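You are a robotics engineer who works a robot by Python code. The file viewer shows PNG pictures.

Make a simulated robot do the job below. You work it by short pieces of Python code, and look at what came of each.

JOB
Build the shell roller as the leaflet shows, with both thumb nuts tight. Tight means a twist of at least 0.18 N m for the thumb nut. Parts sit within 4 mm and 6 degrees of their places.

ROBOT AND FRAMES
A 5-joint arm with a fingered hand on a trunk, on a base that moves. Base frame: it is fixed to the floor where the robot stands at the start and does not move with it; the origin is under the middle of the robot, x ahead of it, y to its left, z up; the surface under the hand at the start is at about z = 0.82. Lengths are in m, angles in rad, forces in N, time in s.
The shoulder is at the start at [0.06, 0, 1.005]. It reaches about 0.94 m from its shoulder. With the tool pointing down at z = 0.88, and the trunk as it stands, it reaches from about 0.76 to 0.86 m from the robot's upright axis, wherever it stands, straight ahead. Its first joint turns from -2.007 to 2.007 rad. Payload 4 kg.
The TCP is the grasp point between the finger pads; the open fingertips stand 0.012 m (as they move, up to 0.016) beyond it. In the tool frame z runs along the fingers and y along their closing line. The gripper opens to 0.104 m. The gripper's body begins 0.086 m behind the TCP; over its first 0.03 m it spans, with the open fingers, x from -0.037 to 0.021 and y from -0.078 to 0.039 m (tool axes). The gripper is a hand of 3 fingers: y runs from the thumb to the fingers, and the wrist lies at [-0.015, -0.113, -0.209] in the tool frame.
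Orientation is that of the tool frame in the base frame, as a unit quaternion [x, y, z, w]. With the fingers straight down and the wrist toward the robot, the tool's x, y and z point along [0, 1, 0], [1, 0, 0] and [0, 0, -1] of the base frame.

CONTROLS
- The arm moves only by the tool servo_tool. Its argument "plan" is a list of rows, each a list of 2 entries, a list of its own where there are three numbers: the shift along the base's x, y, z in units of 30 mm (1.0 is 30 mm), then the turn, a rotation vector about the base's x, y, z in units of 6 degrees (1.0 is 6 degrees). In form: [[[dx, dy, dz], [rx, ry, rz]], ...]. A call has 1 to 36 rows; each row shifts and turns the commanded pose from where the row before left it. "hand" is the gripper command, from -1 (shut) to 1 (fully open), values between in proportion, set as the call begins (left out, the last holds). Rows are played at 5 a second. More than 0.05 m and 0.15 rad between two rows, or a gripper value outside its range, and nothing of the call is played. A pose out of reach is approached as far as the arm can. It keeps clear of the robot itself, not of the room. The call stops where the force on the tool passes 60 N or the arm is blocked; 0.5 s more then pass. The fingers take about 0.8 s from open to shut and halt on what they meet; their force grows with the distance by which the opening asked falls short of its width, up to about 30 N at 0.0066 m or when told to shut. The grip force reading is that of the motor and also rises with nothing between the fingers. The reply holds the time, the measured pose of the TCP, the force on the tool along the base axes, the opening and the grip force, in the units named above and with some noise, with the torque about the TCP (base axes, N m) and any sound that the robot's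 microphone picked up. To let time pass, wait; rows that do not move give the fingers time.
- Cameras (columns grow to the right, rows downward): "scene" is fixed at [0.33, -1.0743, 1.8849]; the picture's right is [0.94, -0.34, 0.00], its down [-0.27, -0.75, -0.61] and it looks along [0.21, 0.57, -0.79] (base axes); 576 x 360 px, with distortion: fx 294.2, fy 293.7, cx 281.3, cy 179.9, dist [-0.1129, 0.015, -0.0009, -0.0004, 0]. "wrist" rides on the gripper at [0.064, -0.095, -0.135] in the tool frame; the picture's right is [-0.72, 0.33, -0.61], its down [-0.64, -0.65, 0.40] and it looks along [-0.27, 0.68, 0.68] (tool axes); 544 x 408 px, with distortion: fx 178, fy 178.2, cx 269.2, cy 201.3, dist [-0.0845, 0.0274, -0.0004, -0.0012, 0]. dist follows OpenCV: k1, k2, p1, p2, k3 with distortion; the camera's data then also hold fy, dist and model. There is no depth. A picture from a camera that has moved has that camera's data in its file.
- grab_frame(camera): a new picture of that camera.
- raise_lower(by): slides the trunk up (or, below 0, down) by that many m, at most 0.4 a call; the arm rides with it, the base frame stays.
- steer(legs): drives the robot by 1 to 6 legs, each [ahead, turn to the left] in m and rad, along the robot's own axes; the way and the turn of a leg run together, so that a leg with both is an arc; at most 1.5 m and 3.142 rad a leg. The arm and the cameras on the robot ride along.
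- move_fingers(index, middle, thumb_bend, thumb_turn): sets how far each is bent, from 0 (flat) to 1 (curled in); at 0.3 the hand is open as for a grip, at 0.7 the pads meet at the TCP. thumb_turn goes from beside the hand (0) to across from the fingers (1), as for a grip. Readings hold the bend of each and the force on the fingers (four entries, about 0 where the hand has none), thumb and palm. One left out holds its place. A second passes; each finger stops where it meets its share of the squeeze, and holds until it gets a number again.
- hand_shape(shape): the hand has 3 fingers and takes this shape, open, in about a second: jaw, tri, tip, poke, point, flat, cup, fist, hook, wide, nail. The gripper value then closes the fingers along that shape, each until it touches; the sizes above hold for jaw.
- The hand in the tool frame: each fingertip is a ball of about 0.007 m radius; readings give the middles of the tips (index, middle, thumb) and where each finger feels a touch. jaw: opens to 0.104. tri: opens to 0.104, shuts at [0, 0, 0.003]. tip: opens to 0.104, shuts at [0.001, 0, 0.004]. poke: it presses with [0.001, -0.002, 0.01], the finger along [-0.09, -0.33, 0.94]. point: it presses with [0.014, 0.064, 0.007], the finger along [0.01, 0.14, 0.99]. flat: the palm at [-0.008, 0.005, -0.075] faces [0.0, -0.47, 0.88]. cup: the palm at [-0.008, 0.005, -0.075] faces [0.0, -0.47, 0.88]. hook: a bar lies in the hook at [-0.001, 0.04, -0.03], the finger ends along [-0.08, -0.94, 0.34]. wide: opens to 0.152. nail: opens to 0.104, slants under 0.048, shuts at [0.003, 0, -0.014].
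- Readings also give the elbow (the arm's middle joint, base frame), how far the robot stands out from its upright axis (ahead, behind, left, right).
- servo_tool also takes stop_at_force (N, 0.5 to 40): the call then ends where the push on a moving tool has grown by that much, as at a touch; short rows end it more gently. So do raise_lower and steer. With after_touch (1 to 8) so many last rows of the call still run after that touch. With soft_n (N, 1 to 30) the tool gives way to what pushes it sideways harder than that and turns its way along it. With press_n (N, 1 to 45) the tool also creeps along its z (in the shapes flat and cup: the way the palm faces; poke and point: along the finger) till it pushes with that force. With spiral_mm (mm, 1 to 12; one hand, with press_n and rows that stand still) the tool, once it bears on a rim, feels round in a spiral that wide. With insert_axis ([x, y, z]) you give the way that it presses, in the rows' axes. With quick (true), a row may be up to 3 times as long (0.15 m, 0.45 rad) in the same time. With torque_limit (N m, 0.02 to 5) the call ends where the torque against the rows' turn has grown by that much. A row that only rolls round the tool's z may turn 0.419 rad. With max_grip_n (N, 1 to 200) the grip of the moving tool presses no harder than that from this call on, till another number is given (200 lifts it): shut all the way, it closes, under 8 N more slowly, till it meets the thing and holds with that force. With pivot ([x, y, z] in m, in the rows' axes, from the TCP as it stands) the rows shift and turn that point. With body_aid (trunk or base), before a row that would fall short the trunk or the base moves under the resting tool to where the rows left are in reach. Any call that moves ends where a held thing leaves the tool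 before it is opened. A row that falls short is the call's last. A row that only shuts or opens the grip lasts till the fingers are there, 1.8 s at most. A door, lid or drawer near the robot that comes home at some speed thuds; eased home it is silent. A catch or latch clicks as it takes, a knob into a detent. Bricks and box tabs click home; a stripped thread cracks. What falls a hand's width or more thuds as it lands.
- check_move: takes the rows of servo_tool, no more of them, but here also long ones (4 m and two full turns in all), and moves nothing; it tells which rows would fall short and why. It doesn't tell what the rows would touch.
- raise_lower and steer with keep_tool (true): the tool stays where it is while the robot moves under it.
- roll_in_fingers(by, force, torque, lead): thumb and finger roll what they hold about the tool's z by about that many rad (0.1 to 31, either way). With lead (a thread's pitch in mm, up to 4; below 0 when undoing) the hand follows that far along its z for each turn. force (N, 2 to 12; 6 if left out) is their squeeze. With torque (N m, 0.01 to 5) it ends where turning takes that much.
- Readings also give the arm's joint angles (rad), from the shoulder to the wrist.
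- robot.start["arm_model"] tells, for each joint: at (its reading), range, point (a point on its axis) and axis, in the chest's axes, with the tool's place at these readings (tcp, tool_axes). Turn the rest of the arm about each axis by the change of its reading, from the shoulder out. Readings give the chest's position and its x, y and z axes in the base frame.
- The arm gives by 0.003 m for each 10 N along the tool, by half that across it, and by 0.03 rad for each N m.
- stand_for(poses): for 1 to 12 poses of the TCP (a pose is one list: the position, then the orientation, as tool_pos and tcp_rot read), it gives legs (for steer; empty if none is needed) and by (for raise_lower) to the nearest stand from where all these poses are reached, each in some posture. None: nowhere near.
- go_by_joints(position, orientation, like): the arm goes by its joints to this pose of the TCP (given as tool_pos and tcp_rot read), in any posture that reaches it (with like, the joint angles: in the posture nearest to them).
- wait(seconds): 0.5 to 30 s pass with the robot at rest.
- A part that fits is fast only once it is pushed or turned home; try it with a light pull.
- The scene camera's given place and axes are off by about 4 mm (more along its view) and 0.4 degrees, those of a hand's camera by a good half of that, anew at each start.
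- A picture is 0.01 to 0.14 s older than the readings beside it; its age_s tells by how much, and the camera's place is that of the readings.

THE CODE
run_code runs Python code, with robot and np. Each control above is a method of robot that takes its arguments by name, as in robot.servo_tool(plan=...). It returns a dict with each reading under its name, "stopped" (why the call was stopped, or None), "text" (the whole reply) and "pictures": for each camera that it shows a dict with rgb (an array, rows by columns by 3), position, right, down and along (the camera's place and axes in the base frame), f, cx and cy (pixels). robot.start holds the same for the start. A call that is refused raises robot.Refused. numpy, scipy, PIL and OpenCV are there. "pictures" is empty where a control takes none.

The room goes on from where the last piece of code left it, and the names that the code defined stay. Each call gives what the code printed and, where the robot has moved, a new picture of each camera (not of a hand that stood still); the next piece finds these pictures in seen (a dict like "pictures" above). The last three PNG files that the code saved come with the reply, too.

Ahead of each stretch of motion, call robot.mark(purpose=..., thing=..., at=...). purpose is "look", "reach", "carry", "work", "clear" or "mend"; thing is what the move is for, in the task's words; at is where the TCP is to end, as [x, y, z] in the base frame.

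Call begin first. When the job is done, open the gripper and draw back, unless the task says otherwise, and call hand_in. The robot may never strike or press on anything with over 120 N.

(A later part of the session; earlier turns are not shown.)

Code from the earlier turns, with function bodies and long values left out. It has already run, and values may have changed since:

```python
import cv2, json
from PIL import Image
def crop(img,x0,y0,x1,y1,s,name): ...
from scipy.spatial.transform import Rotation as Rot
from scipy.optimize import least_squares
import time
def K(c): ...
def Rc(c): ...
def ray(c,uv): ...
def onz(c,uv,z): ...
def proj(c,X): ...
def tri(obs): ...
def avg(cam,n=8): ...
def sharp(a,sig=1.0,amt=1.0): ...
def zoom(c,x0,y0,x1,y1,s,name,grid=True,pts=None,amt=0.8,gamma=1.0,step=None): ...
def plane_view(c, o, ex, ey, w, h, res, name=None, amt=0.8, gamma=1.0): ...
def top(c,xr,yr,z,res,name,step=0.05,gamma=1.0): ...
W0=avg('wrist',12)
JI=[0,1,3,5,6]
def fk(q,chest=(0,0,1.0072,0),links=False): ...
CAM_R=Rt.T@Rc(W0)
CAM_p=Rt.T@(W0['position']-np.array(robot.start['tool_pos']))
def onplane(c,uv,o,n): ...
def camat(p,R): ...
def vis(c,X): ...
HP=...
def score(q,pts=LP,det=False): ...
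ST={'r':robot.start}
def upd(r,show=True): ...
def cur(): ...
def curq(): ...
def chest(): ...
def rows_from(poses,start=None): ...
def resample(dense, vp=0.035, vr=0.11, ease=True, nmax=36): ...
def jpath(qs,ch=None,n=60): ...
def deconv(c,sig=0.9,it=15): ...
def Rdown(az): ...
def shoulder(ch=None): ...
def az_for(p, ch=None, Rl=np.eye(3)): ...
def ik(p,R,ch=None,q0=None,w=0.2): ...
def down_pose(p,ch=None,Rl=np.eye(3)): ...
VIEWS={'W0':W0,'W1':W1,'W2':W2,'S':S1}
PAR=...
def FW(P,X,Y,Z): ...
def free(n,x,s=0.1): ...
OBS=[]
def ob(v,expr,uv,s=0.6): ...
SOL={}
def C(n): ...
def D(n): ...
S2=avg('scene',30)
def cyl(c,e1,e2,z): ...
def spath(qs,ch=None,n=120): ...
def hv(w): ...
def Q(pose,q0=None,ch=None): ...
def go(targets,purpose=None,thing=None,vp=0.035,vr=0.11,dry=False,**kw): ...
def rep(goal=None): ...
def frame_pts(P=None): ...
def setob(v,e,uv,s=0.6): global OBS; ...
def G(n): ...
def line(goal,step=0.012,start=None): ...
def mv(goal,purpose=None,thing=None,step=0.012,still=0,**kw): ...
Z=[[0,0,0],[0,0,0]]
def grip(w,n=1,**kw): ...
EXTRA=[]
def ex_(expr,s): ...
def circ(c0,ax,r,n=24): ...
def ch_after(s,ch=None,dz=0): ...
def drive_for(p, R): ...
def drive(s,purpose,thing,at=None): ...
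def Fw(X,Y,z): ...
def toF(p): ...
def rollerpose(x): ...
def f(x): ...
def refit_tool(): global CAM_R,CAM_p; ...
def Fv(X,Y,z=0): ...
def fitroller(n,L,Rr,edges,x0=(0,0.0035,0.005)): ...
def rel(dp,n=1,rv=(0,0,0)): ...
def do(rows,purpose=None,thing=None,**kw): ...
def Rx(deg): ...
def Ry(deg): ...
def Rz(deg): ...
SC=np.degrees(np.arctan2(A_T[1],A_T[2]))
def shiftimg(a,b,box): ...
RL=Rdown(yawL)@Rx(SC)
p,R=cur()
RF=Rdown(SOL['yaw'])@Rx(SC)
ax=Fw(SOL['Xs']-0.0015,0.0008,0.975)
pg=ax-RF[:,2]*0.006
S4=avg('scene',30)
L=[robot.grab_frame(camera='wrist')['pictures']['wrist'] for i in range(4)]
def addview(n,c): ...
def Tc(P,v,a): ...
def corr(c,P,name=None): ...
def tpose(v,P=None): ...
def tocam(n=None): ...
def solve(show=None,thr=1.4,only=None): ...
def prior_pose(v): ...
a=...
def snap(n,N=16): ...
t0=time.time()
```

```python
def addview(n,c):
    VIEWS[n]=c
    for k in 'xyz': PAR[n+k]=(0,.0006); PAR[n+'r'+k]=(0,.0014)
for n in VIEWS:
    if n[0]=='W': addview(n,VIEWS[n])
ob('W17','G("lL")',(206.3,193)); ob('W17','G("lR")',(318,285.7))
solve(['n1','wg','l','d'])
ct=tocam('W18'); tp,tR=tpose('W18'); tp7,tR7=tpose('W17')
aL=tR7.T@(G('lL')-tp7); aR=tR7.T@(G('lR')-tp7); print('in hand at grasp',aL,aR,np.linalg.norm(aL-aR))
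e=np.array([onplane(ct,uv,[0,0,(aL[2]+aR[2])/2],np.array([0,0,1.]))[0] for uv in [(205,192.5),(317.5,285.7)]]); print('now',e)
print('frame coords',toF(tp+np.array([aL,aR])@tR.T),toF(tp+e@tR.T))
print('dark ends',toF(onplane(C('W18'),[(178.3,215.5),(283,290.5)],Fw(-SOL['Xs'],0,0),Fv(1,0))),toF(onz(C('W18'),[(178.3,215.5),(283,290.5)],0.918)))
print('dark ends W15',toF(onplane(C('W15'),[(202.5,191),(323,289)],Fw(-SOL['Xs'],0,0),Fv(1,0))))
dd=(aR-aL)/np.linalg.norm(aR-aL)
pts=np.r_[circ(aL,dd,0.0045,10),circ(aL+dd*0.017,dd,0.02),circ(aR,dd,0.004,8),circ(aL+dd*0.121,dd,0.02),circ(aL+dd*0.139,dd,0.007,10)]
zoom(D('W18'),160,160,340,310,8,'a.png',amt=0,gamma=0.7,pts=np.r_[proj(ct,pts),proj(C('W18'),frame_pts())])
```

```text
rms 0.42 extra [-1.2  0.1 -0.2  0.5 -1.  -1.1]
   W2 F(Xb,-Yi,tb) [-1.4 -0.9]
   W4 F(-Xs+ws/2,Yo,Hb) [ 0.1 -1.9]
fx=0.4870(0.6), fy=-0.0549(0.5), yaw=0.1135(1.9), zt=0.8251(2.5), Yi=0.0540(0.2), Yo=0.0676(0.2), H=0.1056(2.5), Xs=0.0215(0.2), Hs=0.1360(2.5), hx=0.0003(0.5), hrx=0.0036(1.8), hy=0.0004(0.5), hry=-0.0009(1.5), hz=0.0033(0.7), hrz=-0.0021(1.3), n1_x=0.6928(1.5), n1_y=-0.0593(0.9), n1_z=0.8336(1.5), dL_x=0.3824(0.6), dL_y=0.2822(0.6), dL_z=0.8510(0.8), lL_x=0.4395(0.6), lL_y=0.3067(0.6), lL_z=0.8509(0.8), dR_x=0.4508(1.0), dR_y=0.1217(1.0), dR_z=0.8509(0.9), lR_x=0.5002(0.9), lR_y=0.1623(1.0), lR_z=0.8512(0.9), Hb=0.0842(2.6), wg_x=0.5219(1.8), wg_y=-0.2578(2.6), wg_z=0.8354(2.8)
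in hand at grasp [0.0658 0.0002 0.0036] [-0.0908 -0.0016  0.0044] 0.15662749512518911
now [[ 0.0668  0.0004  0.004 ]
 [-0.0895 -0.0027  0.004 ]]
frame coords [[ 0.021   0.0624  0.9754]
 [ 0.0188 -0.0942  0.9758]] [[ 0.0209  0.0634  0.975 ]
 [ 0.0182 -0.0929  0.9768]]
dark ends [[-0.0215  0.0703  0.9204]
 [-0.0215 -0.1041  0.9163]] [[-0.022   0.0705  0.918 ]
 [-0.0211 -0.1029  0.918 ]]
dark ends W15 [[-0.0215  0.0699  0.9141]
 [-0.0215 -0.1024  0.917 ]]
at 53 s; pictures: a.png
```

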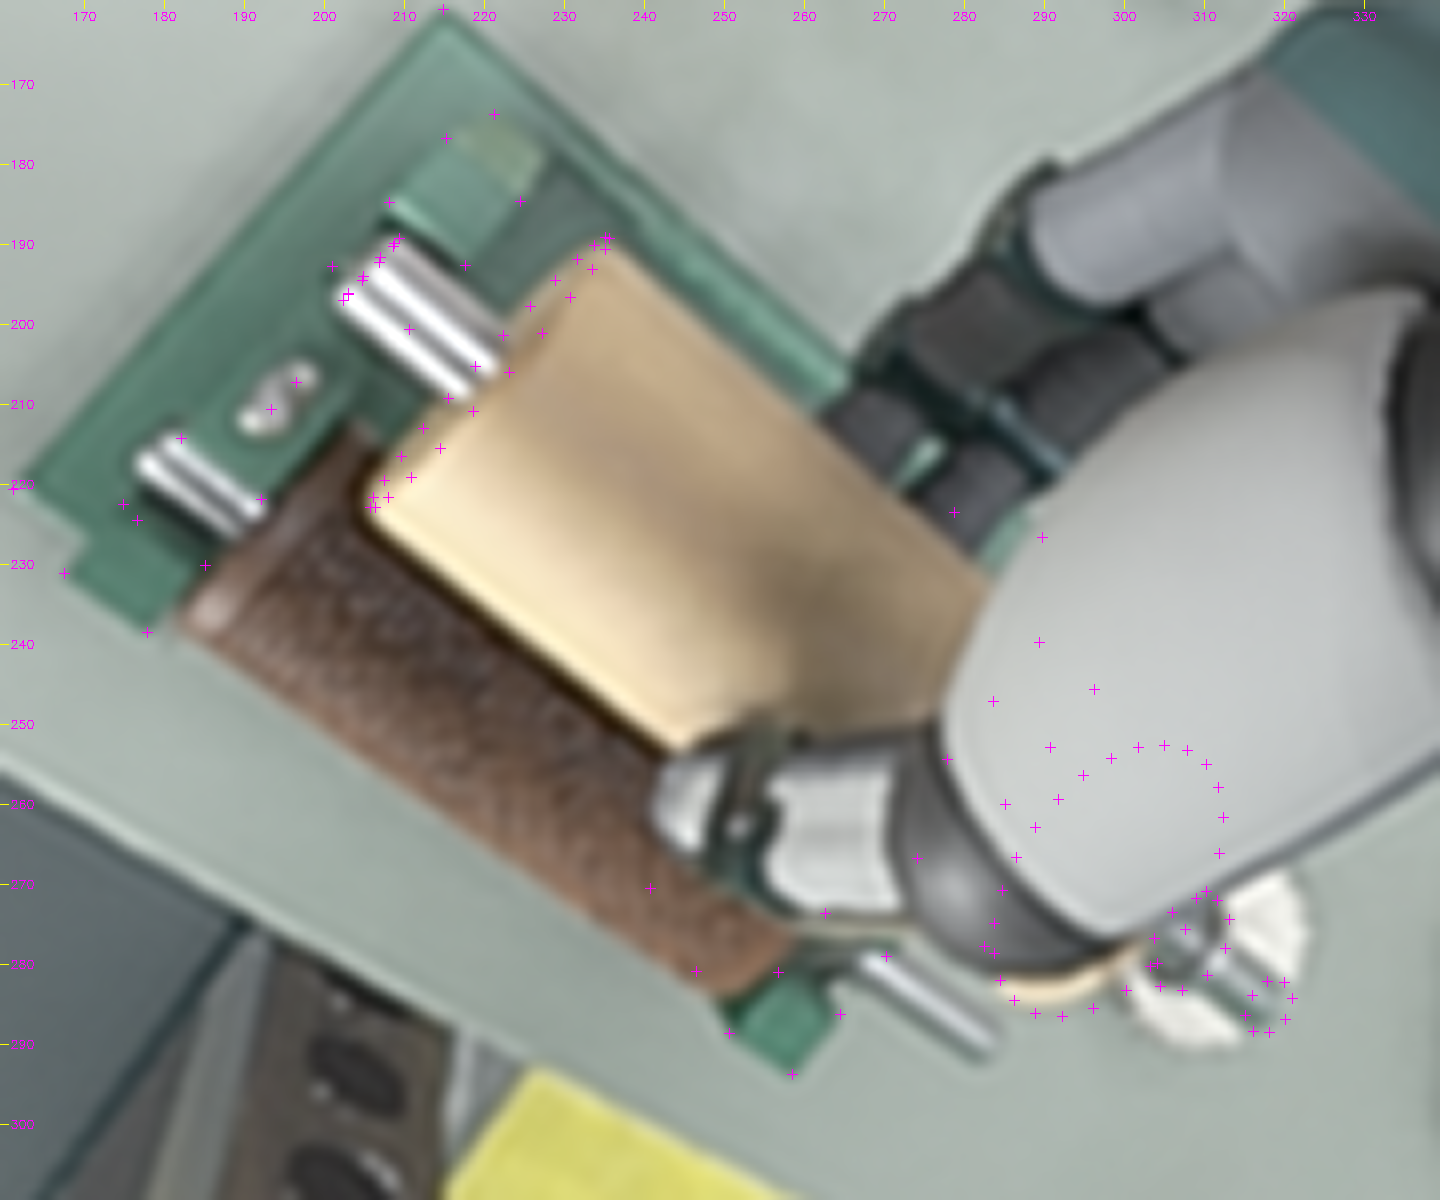

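```python
eH=np.array([[0.0666,0.0003,0.004],[-0.09,-0.0022,0.004]])
def ends(e):
    p,R=cur(); return toF(p+e@R.T)
Rg=Rz(0.9)@tR
eW=eH@Rg.T; mid=eW[0]+(eW[1]-eW[0])*(0.0692/0.1566)
pg=Fw(SOL['Xs'],0,0.957)-mid
r=mv((pg,Rg),'carry','light roller',step=0.008); print(ends(eH))
p,R=cur(); err=pg-p; print(err)
if np.linalg.norm(err[:2])<0.003:
    r=do(rel([err[0],err[1],-0.004])+rel([0,0,-0.042],12)+[Z]*2,'carry','light roller',stop_at_force=7); print(ends(eH))
snap('W19'); zoom(D('W19'),160,140,340,310,8,'a.png',amt=0,gamma=0.7,pts=proj(C('W19'),frame_pts()))
```

```text
t 53.7 stop=None p=[ 0.5133 -0.0462  0.9607] F=[0.2, 0.3, -2.4] T=[0.02, 0.03, -0.03] w=0.0327 g=20.1 err mm [2.3 3.3 1. ] deg [-0.   0.1  0.1]
   > touch: [[0.0062, 0.0201, 0.0049], [-0.0108, 0.0204, 0.0053], [0.0, -0.0186, 0.0037]]
[[ 0.0239  0.0722  0.9574]
 [ 0.0244 -0.0844  0.9588]]
[-0.0023 -0.0033 -0.001 ]
at 54 s; pictures: scene, wrist, a.png
```

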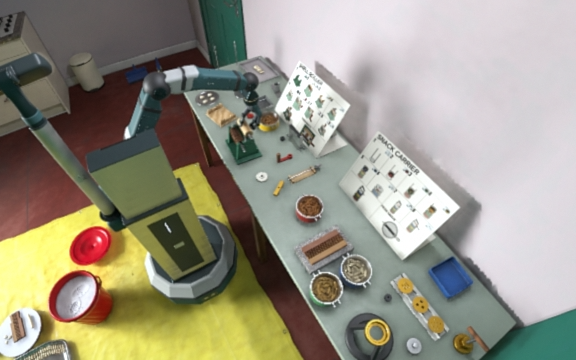

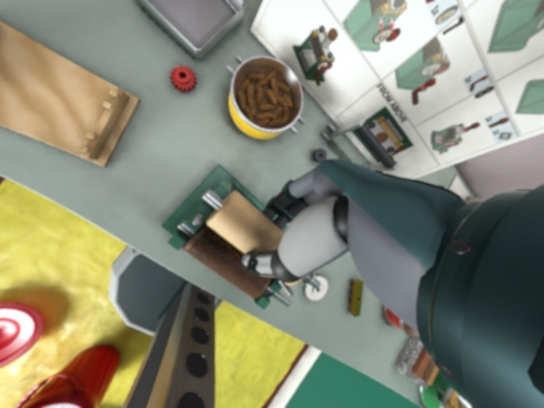

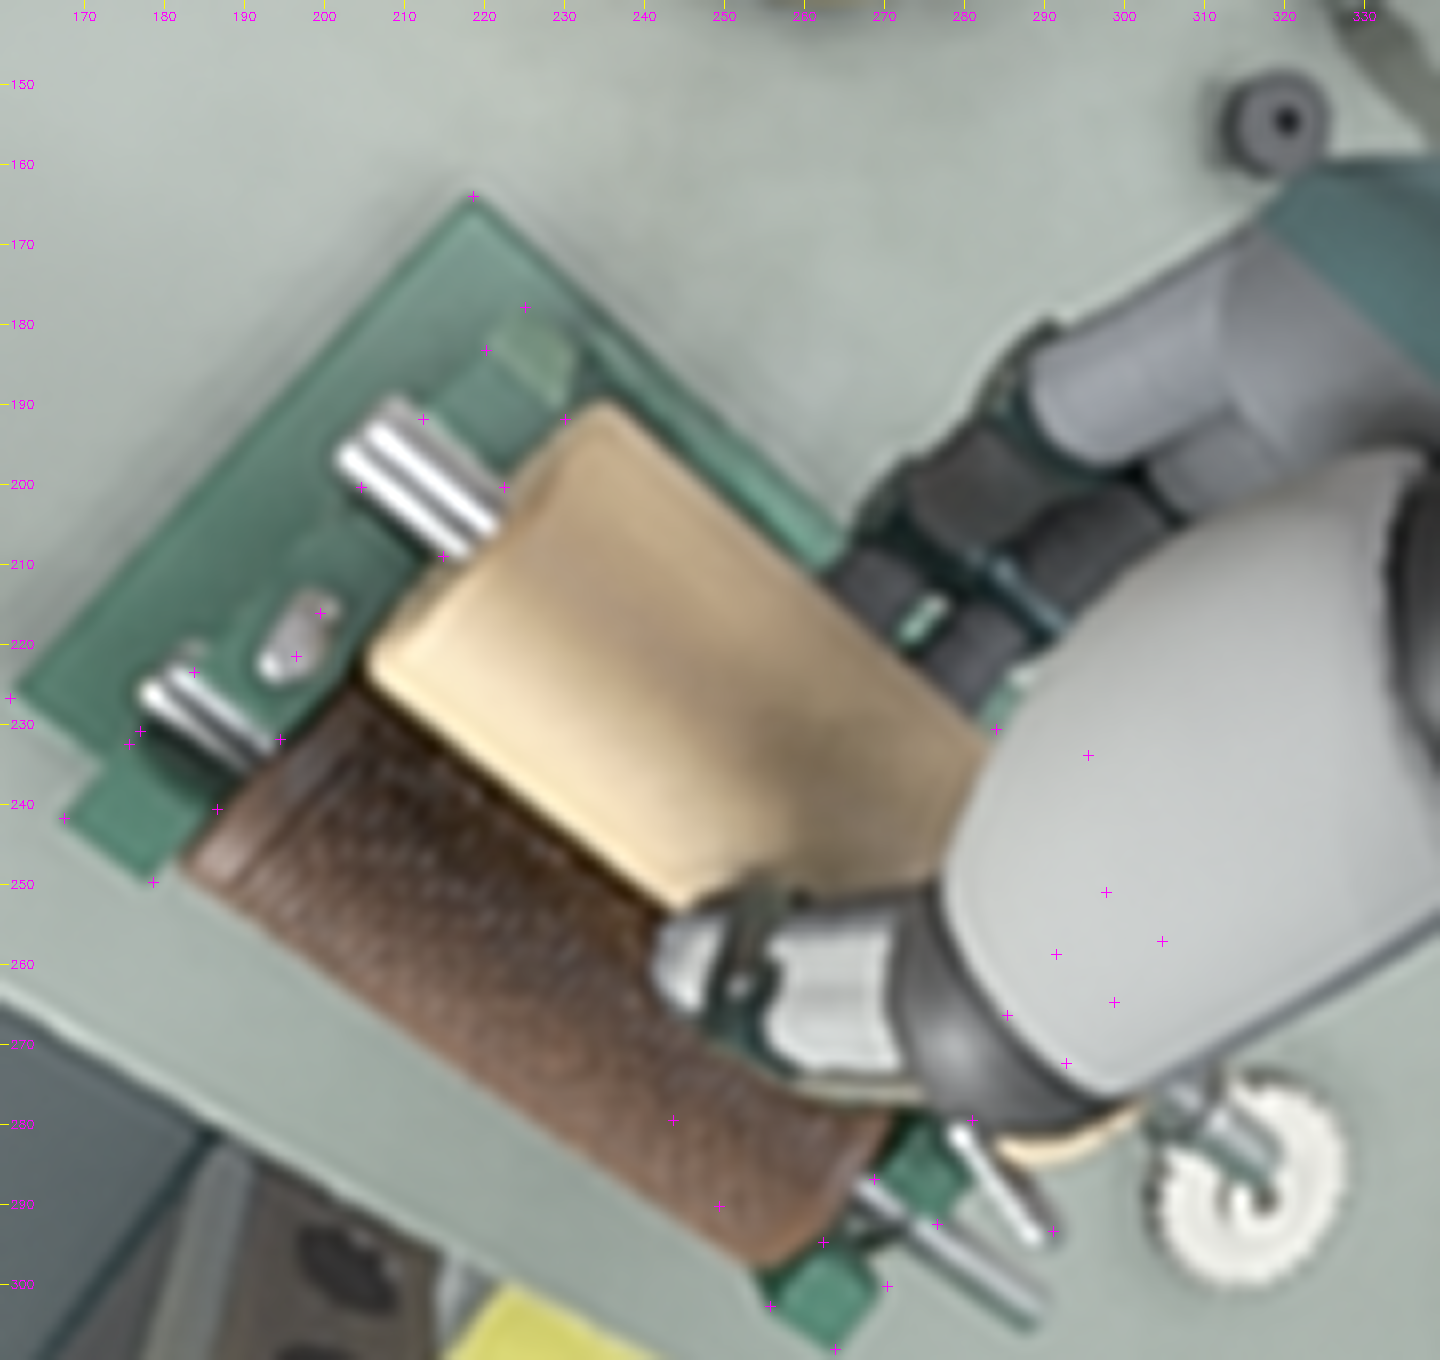

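```python
import re
def cmd_tips(dp=(0,0,0)):
    t=robot.check_move(plan=rel(dp))['text']; m=re.search(r'base frame\): (\[\[.*\]\])',t); return np.array(json.loads(m.group(1)))-np.array(dp)
def cmd_pos(n=4):
    T=np.mean([cmd_tips(np.ones(3)*(i/n*0.001)) for i in range(n)],0); p,R=cur()
    return (T-np.array(ST['r']['fingertips'])@R.T).mean(0)
print('cmd',cmd_pos(),'meas',cur()[0])
r=do(rel([-0.0021,-0.0030,-0.003],2)+[Z],'carry','light roller'); e=ends(eH); print(e); print('cmd',cmd_pos())
if abs(e[0,1]-0.0692)<0.0013 and abs(e[:,0].mean()-SOL['Xs'])<0.0013:
    r=do(rel([0,0,-0.042],12)+[Z]*2,'carry','light roller',stop_at_force=7); print(ends(eH)); print('cmd',cmd_pos())
snap('W20'); zoom(D('W20'),160,140,340,320,8,'a.png',amt=0,gamma=0.7,pts=proj(C('W20'),frame_pts()))
```

```text
cmd [ 0.5132 -0.0463  0.9599] meas [ 0.5133 -0.0462  0.9607]
t 54.5 stop=None p=[ 0.5099 -0.0504  0.9557] F=[-0.7, -0.5, -1.8] T=[0.02, -0.03, -0.03] w=0.0323 g=19.8
   > touch: [[0.0063, 0.0206, 0.0057], [-0.0104, 0.0204, 0.0048], [0.0, -0.02, 0.0035]]
   F-frame [0.0233 0.0018 0.9557] tips [[0.0058, 0.0238, 0.0042], [-0.0103, 0.0231, 0.0046], [0.0001, -0.0245, 0.0022]] [11.7, 6.2, 0.0, 0.0, 17.3, 0.0]
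[[ 0.02    0.0684  0.9524]
 [ 0.0206 -0.0882  0.9538]]
cmd [ 0.5115 -0.0496  0.957 ]
t 57.6 stop=stopped in row 13: the force on the tool changed by as much as was asked; the commanded pose now lies on the row's line, as far along as the tool got p=[ 0.5119 -0.0491  0.9201] F=[0.4, -0.6, -1.8] T=[-0.02, -0.03, -0.01] w=0.0322 g=20.5
   > touch: [[0.0059, 0.0194, 0.005], [-0.0111, 0.0189, 0.005], [0.0002, -0.0201, 0.0042]]
   > stopped in row 13: the force on the tool changed by as much as was asked; the commanded pose now lies on the row's line, as far along as the tool got
   F-frame [0.0254 0.0029 0.9201] tips [[0.0061, 0.0224, 0.0031], [-0.0103, 0.0231, 0.0046], [-0.0001, -0.0257, 0.0027]] [11.3, 6.6, 0.0, 0.0, 17.4, 0.1]
[[ 0.0223  0.0695  0.9168]
 [ 0.0225 -0.0871  0.9181]]
cmd [ 0.5121 -0.0495  0.9196]
at 58 s; pictures: scene, wrist, a.png
```

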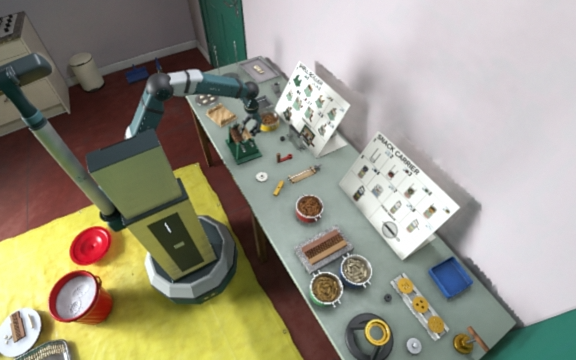

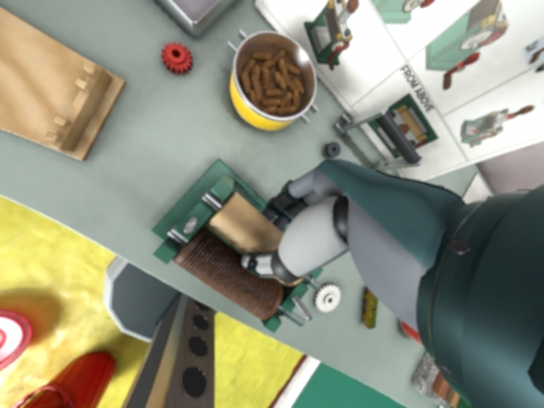

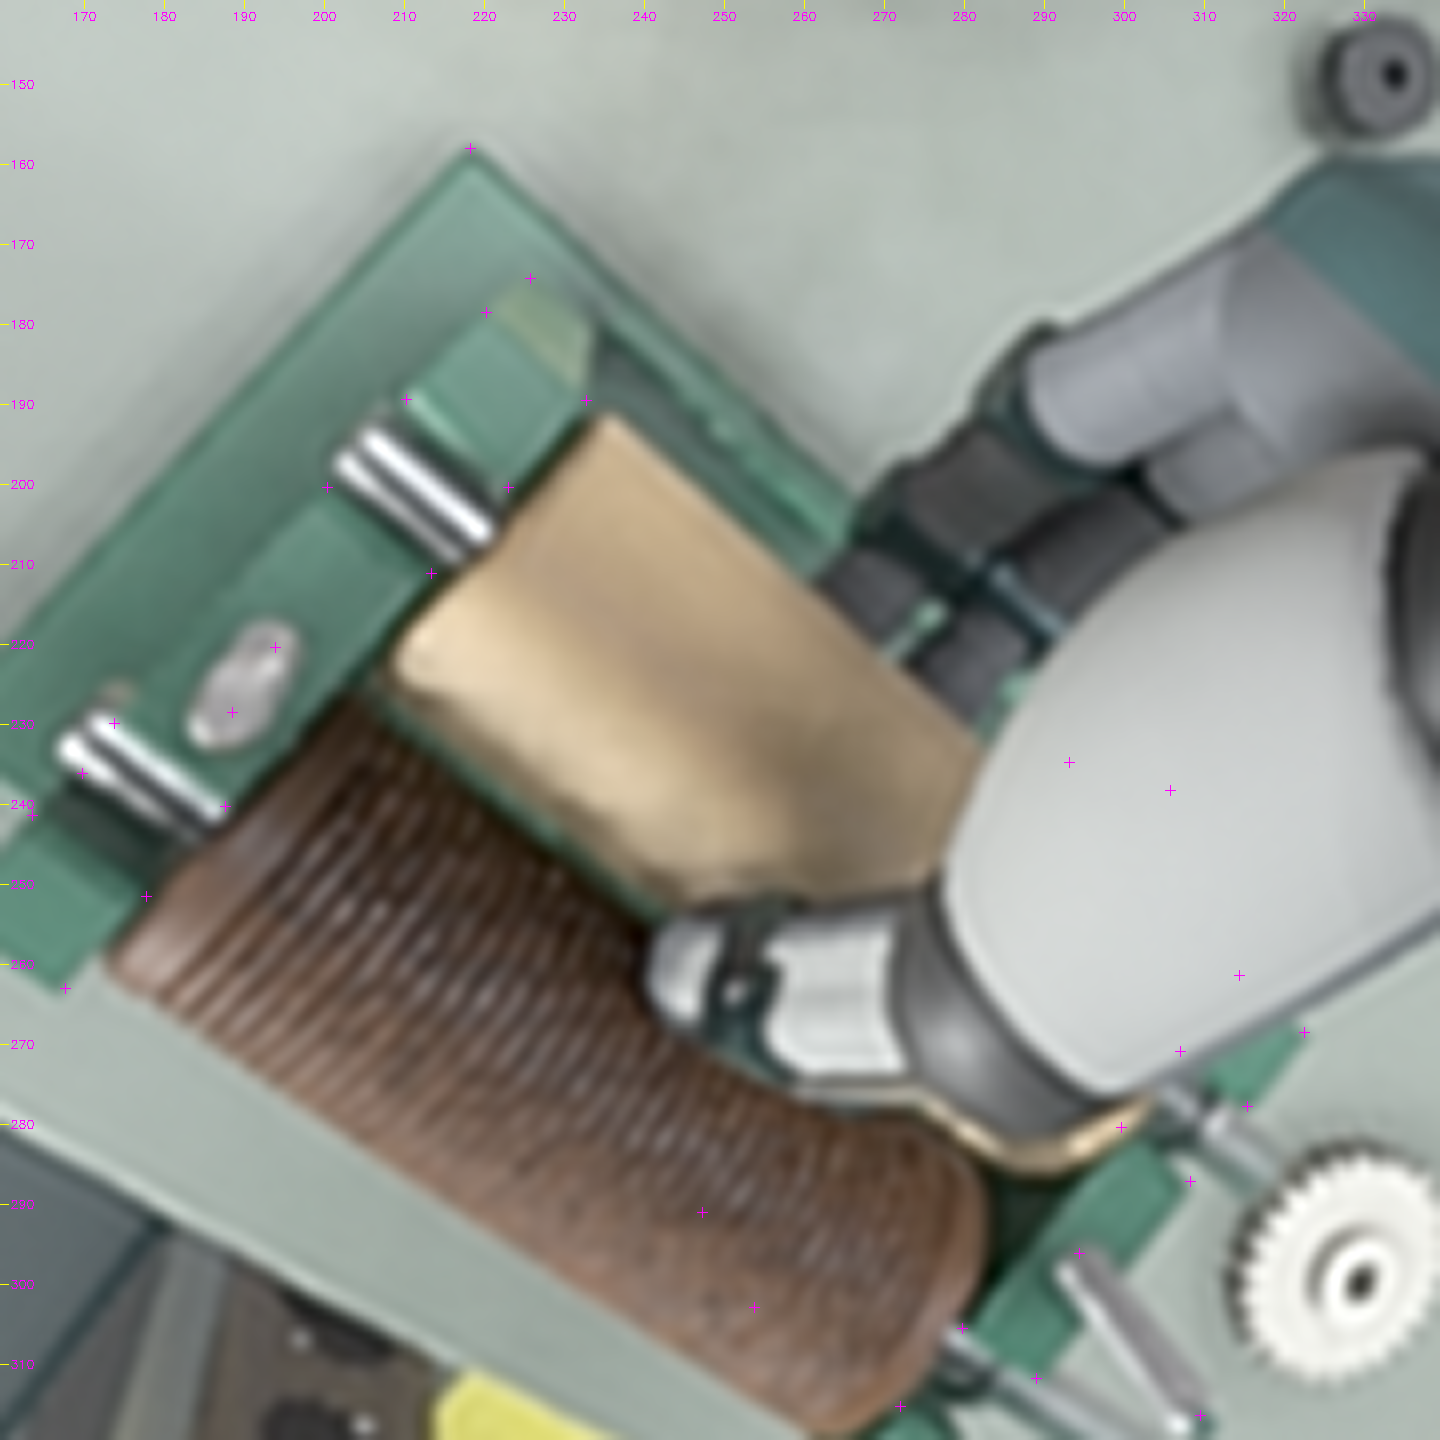

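```python
for e,uv in [('F(0,-(Yi+Yo)/2,Hs)',(307.5,317.3)),('F(0,-(Yi+Yo)/2,H)',(294.3,297.5)),('F(0,(Yi+Yo)/2,Hs)',(186.5,229.3)),('F(Lx,Ly,tb)',(218.2,157.7)),('F(-Xt,Yi,H)',(166.5,263.5)),('F(Xt,-Yo,H)',(323,268.8)),('F(Xt,Yo,H)',(219.5,179)),('G("n1")',(333.3,148.7)),('G("wg")',(329.3,299.5))]: setob('W20',e,uv)
solve(['wg','n1'])
def tile(items,name,s=None,size=480,cols=3,gamma=0.8,pts=None):
    ims=[]
    for n,X,rad in items:
        c=D(n); uv=proj(c,X)[0]; x0,y0=int(round(uv[0]))-rad,int(round(uv[1]))-rad; sc=size/(2*rad)
        M=np.array([[sc,0,(-x0+.5)*sc-.5],[0,sc,(-y0+.5)*sc-.5]]); a=cv2.warpAffine(c['rgbf'],M,(size,size),flags=cv2.INTER_CUBIC)
        a=(255*(np.clip(a,0,255)/255)**gamma).astype(np.uint8)
        st=10 if rad>20 else 5
        for x in range((x0//st+1)*st,x0+2*rad,st): X_=int((x-x0+.5)*sc); cv2.line(a,(X_,0),(X_,6),(255,255,0),1); cv2.putText(a,str(x),(X_-12,17),0,0.38,(255,0,255),1)
        for y in range((y0//st+1)*st,y0+2*rad,st): Y_=int((y-y0+.5)*sc); cv2.line(a,(0,Y_),(6,Y_),(255,255,0),1); cv2.putText(a,str(y),(8,Y_+4),0,0.38,(255,0,255),1)
        cv2.putText(a,'%s o=(%d,%d) s=%.1f'%(n,x0,y0,sc),(40,size-8),0,0.5,(0,0,255),1)
        if pts is not None:
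            for u,v in proj(c,pts): cv2.drawMarker(a,(int((u-x0+.5)*sc),int((v-y0+.5)*sc)),(255,0,255),cv2.MARKER_CROSS,7,1)
        ims.append(a)
    while len(ims)%cols: ims.append(np.zeros_like(ims[0]))
    Image.fromarray(np.concatenate([np.concatenate(ims[i:i+cols],1) for i in range(0,len(ims),cols)],0)).save(name)
X=[0.58,-0.35,0.833]
tile([(n,X,30) for n in ('W0','W8','W15','W18','W20')]+[('S',X,15)],'a.png')
X=[0.375,0.635,0.833]
tile([('W2',[0.40,0.64,0.833],60),('W6',[0.40,0.64,0.833],60),('S',X,15)],'b.png')
```

```text
rms 0.43 extra [-1.2  0.1 -0.2  0.5 -1.  -0.9]
   W2 F(Xb,-Yi,tb) [-1.4 -0.9]
   W4 F(-Xs+ws/2,Yo,Hb) [ 0.1 -1.9]
fx=0.4867(0.5), fy=-0.0547(0.5), yaw=0.1131(1.8), zt=0.8252(2.5), Yi=0.0540(0.2), Yo=0.0675(0.2), H=0.1058(2.5), Xs=0.0215(0.2), Hs=0.1361(2.5), hx=0.0005(0.4), hrx=0.0028(1.6), hy=0.0002(0.4), hry=-0.0015(1.4), hz=0.0032(0.6), hrz=-0.0023(1.3), n1_x=0.6923(1.4), n1_y=-0.0594(0.9), n1_z=0.8339(1.4), Hb=0.0844(2.6), wg_x=0.5219(1.2), wg_y=-0.2581(1.9), wg_z=0.8348(1.9)
at 58 s; pictures: a.png, b.png
```

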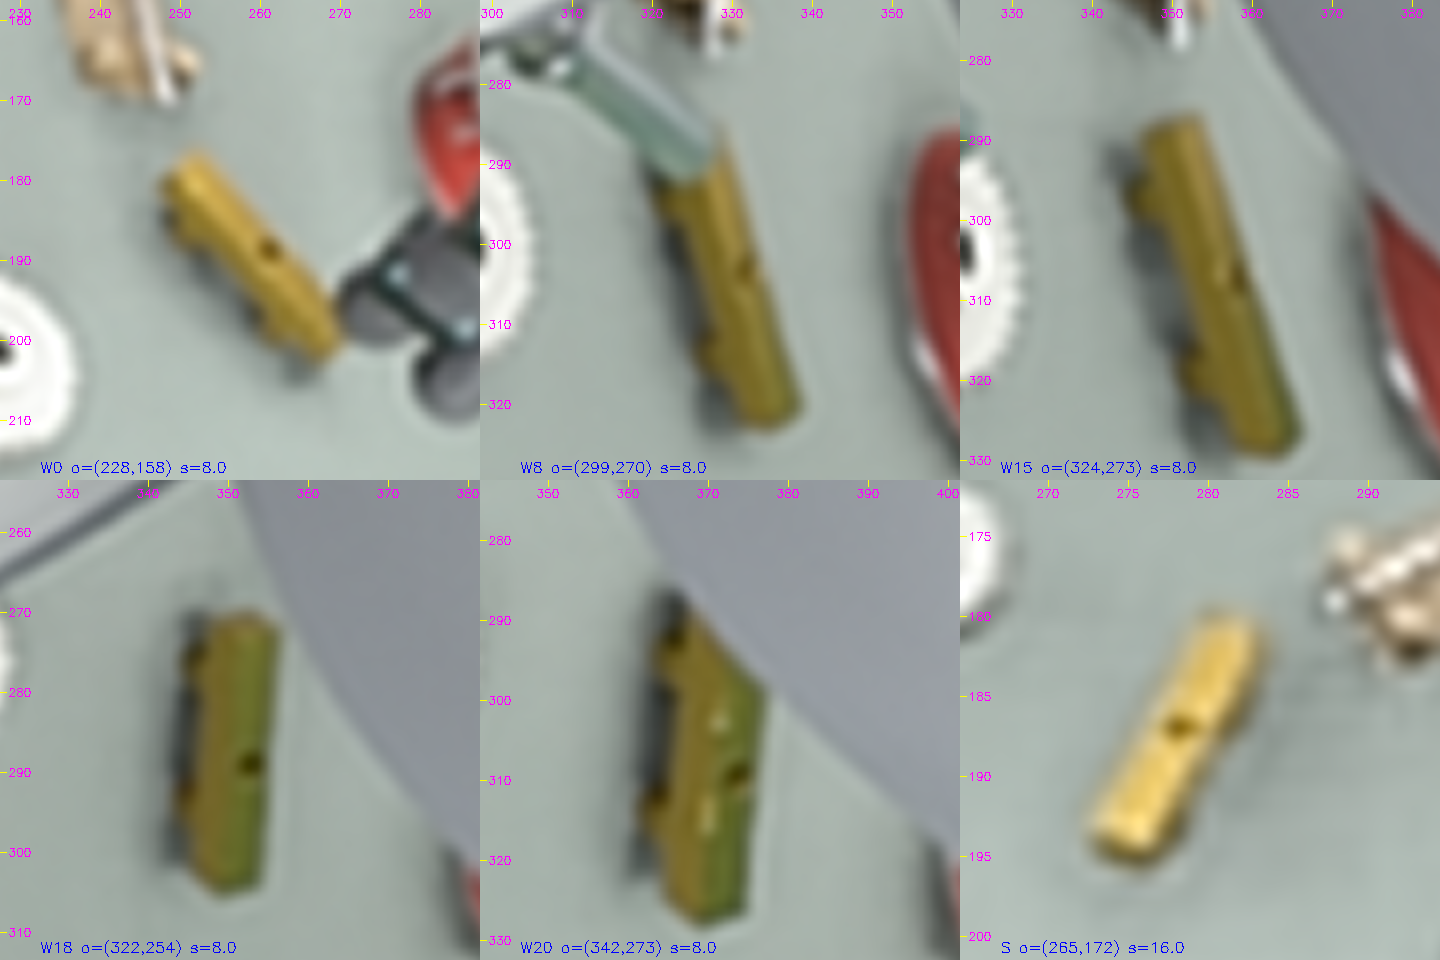

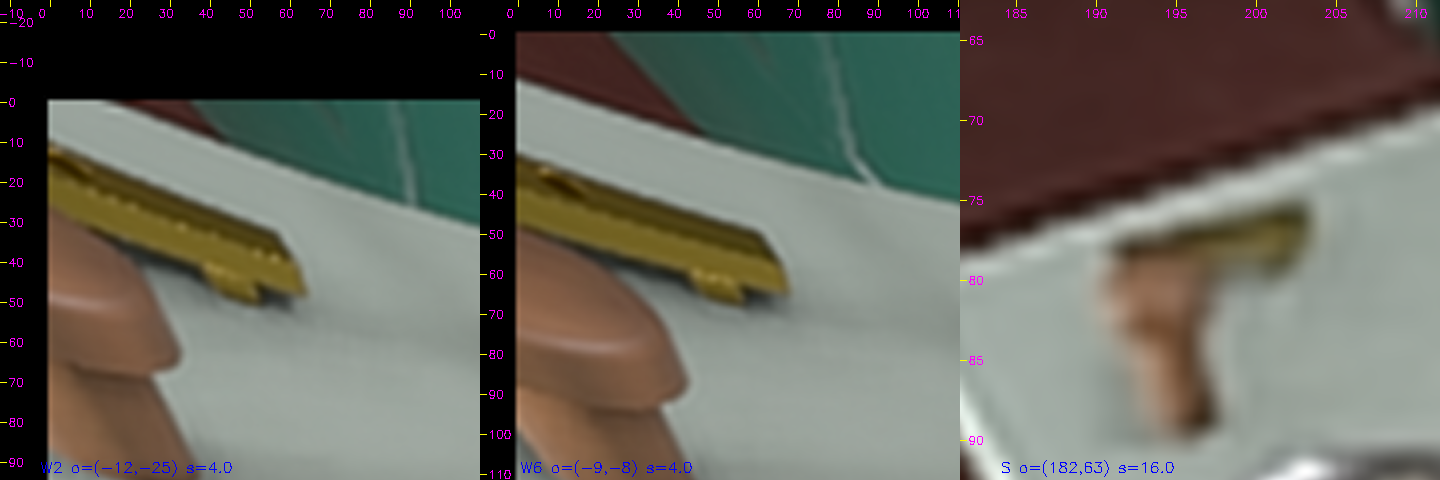

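```python
free('c1',(0.58,-0.345,0.84))
for v,uv in [('W0',(261.2,188.7)),('W8',(331.7,303)),('W15',(358,307)),('W18',(352.8,288.9)),('W20',(373.7,309.2)),('S',(278.2,186.9))]: ob(v,'G("c1")',uv)
solve(['c1'])
zc=G('c1')[2]
for v,uv in [('W18',[(353.7,271.3),(351.3,304.5)]),('S',[(281.5,180.3),(274.7,194.3)]),('W0',[(252,176.8),(269.3,201)])]:
    a=onz(C(v),uv,zc); d=a[0]-a[1]; print(v,a.mean(0),np.linalg.norm(d),np.degrees(np.arctan2(d[1],d[0])))
def cmd():
    return cmd_pos(),cur()[1]
def go(targets,purpose=None,thing=None,vp=0.035,vr=0.11,dry=False,**kw):
    s=cmd(); qs=[ik(*s)[0]]
    for t in targets: qs.append(Q(t,qs[-1]) if isinstance(t,tuple) else np.array(t))
    poses=resample(spath(qs),vp,vr); rows=rows_from(poses,s)
    if dry:
        print(len(poses),'rows; q end',qs[-1])
        for P,R in poses: print(P.round(3),'low',round(float((P+HP@R.T)[:,2].min()),3))
        print(robot.check_move(plan=rows[:36])['text']); return poses
    if purpose: robot.mark(purpose=purpose,thing=thing,at=list(map(float,poses[-1][0])))
    for i in range(0,len(rows),36):
        r=upd(robot.servo_tool(plan=rows[i:i+36],**kw),False)
        if r['stopped']: break
    rep(poses[-1]); return r
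def mv(goal,purpose=None,thing=None,step=0.012,still=0,**kw):
    goals=goal if isinstance(goal,list) else [goal]; poses=[]; s=s0=cmd()
    for g in goals: poses+=line(g,step,s); s=g
    if purpose: robot.mark(purpose=purpose,thing=thing,at=list(map(float,goals[-1][0])))
    r=upd(robot.servo_tool(plan=rows_from(poses,s0)+[Z]*still,**kw),False); rep(goals[-1]); return r
p,R=cur()
robot.mark(purpose='clear',thing='light roller',at=list(map(float,p-R[:,2]*0.035)))
grip(0.052)
go([(p-R[:,2]*0.035,R),down_pose([0.54,-0.045,1.0],Rl=Rx(15)),down_pose([0.56,-0.04,1.01])],'clear','light roller')
r=upd(robot.hand_shape(shape='tip'),False); print(r['text'])
snap('W21'); zoom(D('W21'),60,160,400,408,4,'a.png',amt=0,gamma=0.7)
```

```text
rms 0.42 extra [-1.2  0.1 -0.2  0.5 -1.  -1. ]
   W2 F(Xb,-Yi,tb) [-1.4 -0.9]
   W4 F(-Xs+ws/2,Yo,Hb) [ 0.1 -1.9]
fx=0.4868(0.5), fy=-0.0548(0.5), yaw=0.1130(1.8), zt=0.8254(2.5), Yi=0.0540(0.1), Yo=0.0675(0.2), H=0.1056(2.5), Xs=0.0215(0.2), Hs=0.1359(2.5), hx=0.0005(0.4), hrx=0.0026(1.6), hy=0.0001(0.4), hry=-0.0014(1.4), hz=0.0032(0.6), hrz=-0.0023(1.3), Hb=0.0842(2.6), c1_x=0.5717(1.1), c1_y=-0.3510(1.9), c1_z=0.8423(1.5)
W18 [ 0.5721 -0.349   0.8423] 0.07964895266131591 47.58285325371515
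S [ 0.5695 -0.3536  0.8423] 0.08138863906196263 49.14955651192704
W0 [ 0.5719 -0.3501  0.8423] 0.07656175031806675 37.57780041992467
t 58.8 stop=None p=[ 0.5121 -0.0491  0.92  ] F=[0.4, 0.4, -0.4] T=[0.02, 0.0, -0.01] w=0.0526 g=0.0
   > mean force: [0.15, 0.03, -0.92]
[[0.0059, 0.0331, 0.0038], [-0.0109, 0.0328, 0.0043], [-0.0004, -0.0344, 0.0031]] [0.0, 0.0, 0.0, 0.0, 0.0, 0.0]
t 61.0 stop=None p=[ 0.5591 -0.0407  1.0099] F=[-0.1, 0.6, 0.7] T=[0.0, 0.03, -0.01] w=0.0520 g=0.1 err mm [-0.9 -0.7 -0.1] deg [ 0.1 -0.2 -0. ]
t: 61.9
tool_pos: [0.559, -0.0407, 1.0099]
tcp_rot: [0.654, 0.756, 0.002, 0.001]
wrist_force: [0.2, 0.6, -0.4]
torque: [-0.04, 0.04, 0.03]
gripper_width: 0.0959
gripper_force: 0.1
shape: tip
bend: [0.31, 0.9, 0.35, 0.98]
finger forces: [0.0, 0.0, 0.0, 0.0, 0.0, 0.1]
fingertips: [[0.0002, 0.0583, 0.0039], [-0.0088, -0.003, -0.0426], [0.0001, -0.0594, 0.0022]]
joint angles: [1.613, 0.161, 0.0, 1.852, 0.0, 0.478, 0.002]
elbow: [0.1145, -0.1207, 1.3363]
trunk travel left (down, up): [-0.519, 0.471]
robot x, y, heading: [0.0377, -0.1914, 1.758]
stands out: [0.286, 0.286, 0.326, 0.61]
chest position: [0.036, -0.1924, 1.0077]
chest axes: [[-0.1869, 0.9824, 0.0], [-0.9824, -0.1869, 0.0], [0.0, 0.0, 1.0]]
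at 68 s; pictures: scene, wrist, a.png
```

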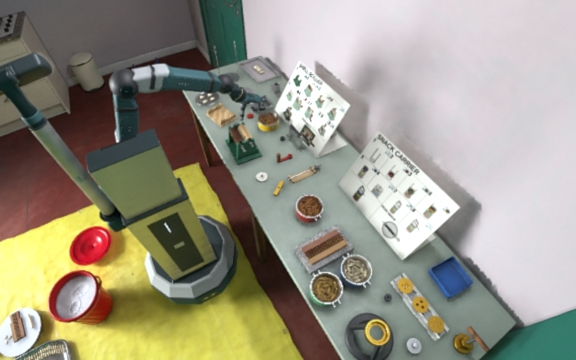

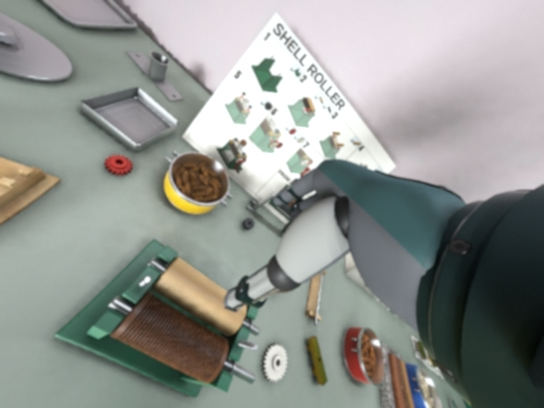

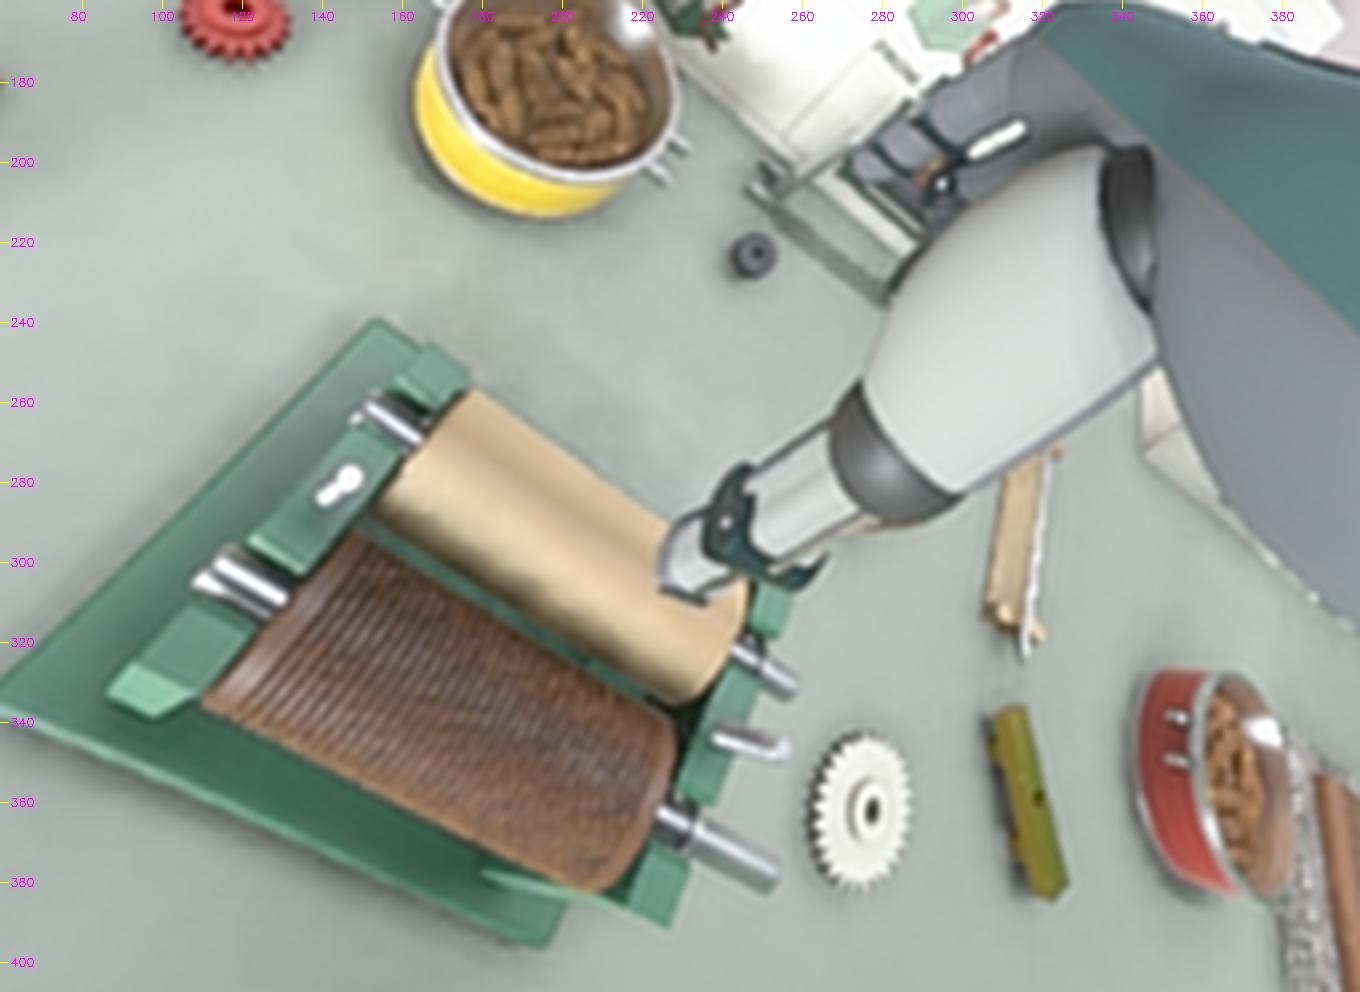

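```python
def cap_pts(c,yaw,L=0.0795,w=0.0135,h=0.010):
    R=Rot.from_euler('z',yaw).as_matrix(); return np.array([c+R@np.array([a*L/2,b*w/2,-k*h]) for a in(1,-1) for b in (1,-1) for k in (0,1)]+[c])
yc1=np.radians(47.5)
tile([(n,G('c1'),30) for n in ('W21','W15','W18')],'b.png',pts=cap_pts(G('c1'),yc1))
pg=G('c1')+[0,0,0.04]; s=drive_for(pg,Rdown(yc1)); print(s)
drive(s,'reach','bearing cap')
print(np.degrees(az_for(pg)))
snap('W22')
go([down_pose([0.62,-0.47,0.99]),down_pose(pg+[0,-0.005,0.03]),down_pose(pg)],'reach','bearing cap',hand=hv(0.098))
snap('W23'); zoom(D('W23'),170,150,340,330,7,'a.png',amt=0,gamma=0.7,pts=proj(C('W23'),cap_pts(G('c1'),yc1))); print(ST['r']['fingertips'])
```

```text
-0.7052585140994119
t 72.1 stop=None p=[ 0.6866 -0.7025  1.0107] F=[0.7, -0.1, 0.6] T=[0.05, -0.05, -0.01] w=0.0958 g=0.1
chest [ 0.1654 -0.8577  1.0072  1.7641]
45.57598868106752
t 82.1 stop=None p=[ 0.5709 -0.3512  0.8807] F=[-0.5, -0.1, 0.9] T=[0.02, -0.06, -0.02] w=0.0942 g=0.1 err mm [-0.8 -0.2 -1.6] deg [-0.2 -0.1  0. ]
[[-0.0004, 0.0561, 0.0023], [-0.0084, -0.0042, -0.0471], [0.0003, -0.0568, 0.0021]]
at 82 s; pictures: scene, wrist, b.png, a.png
```

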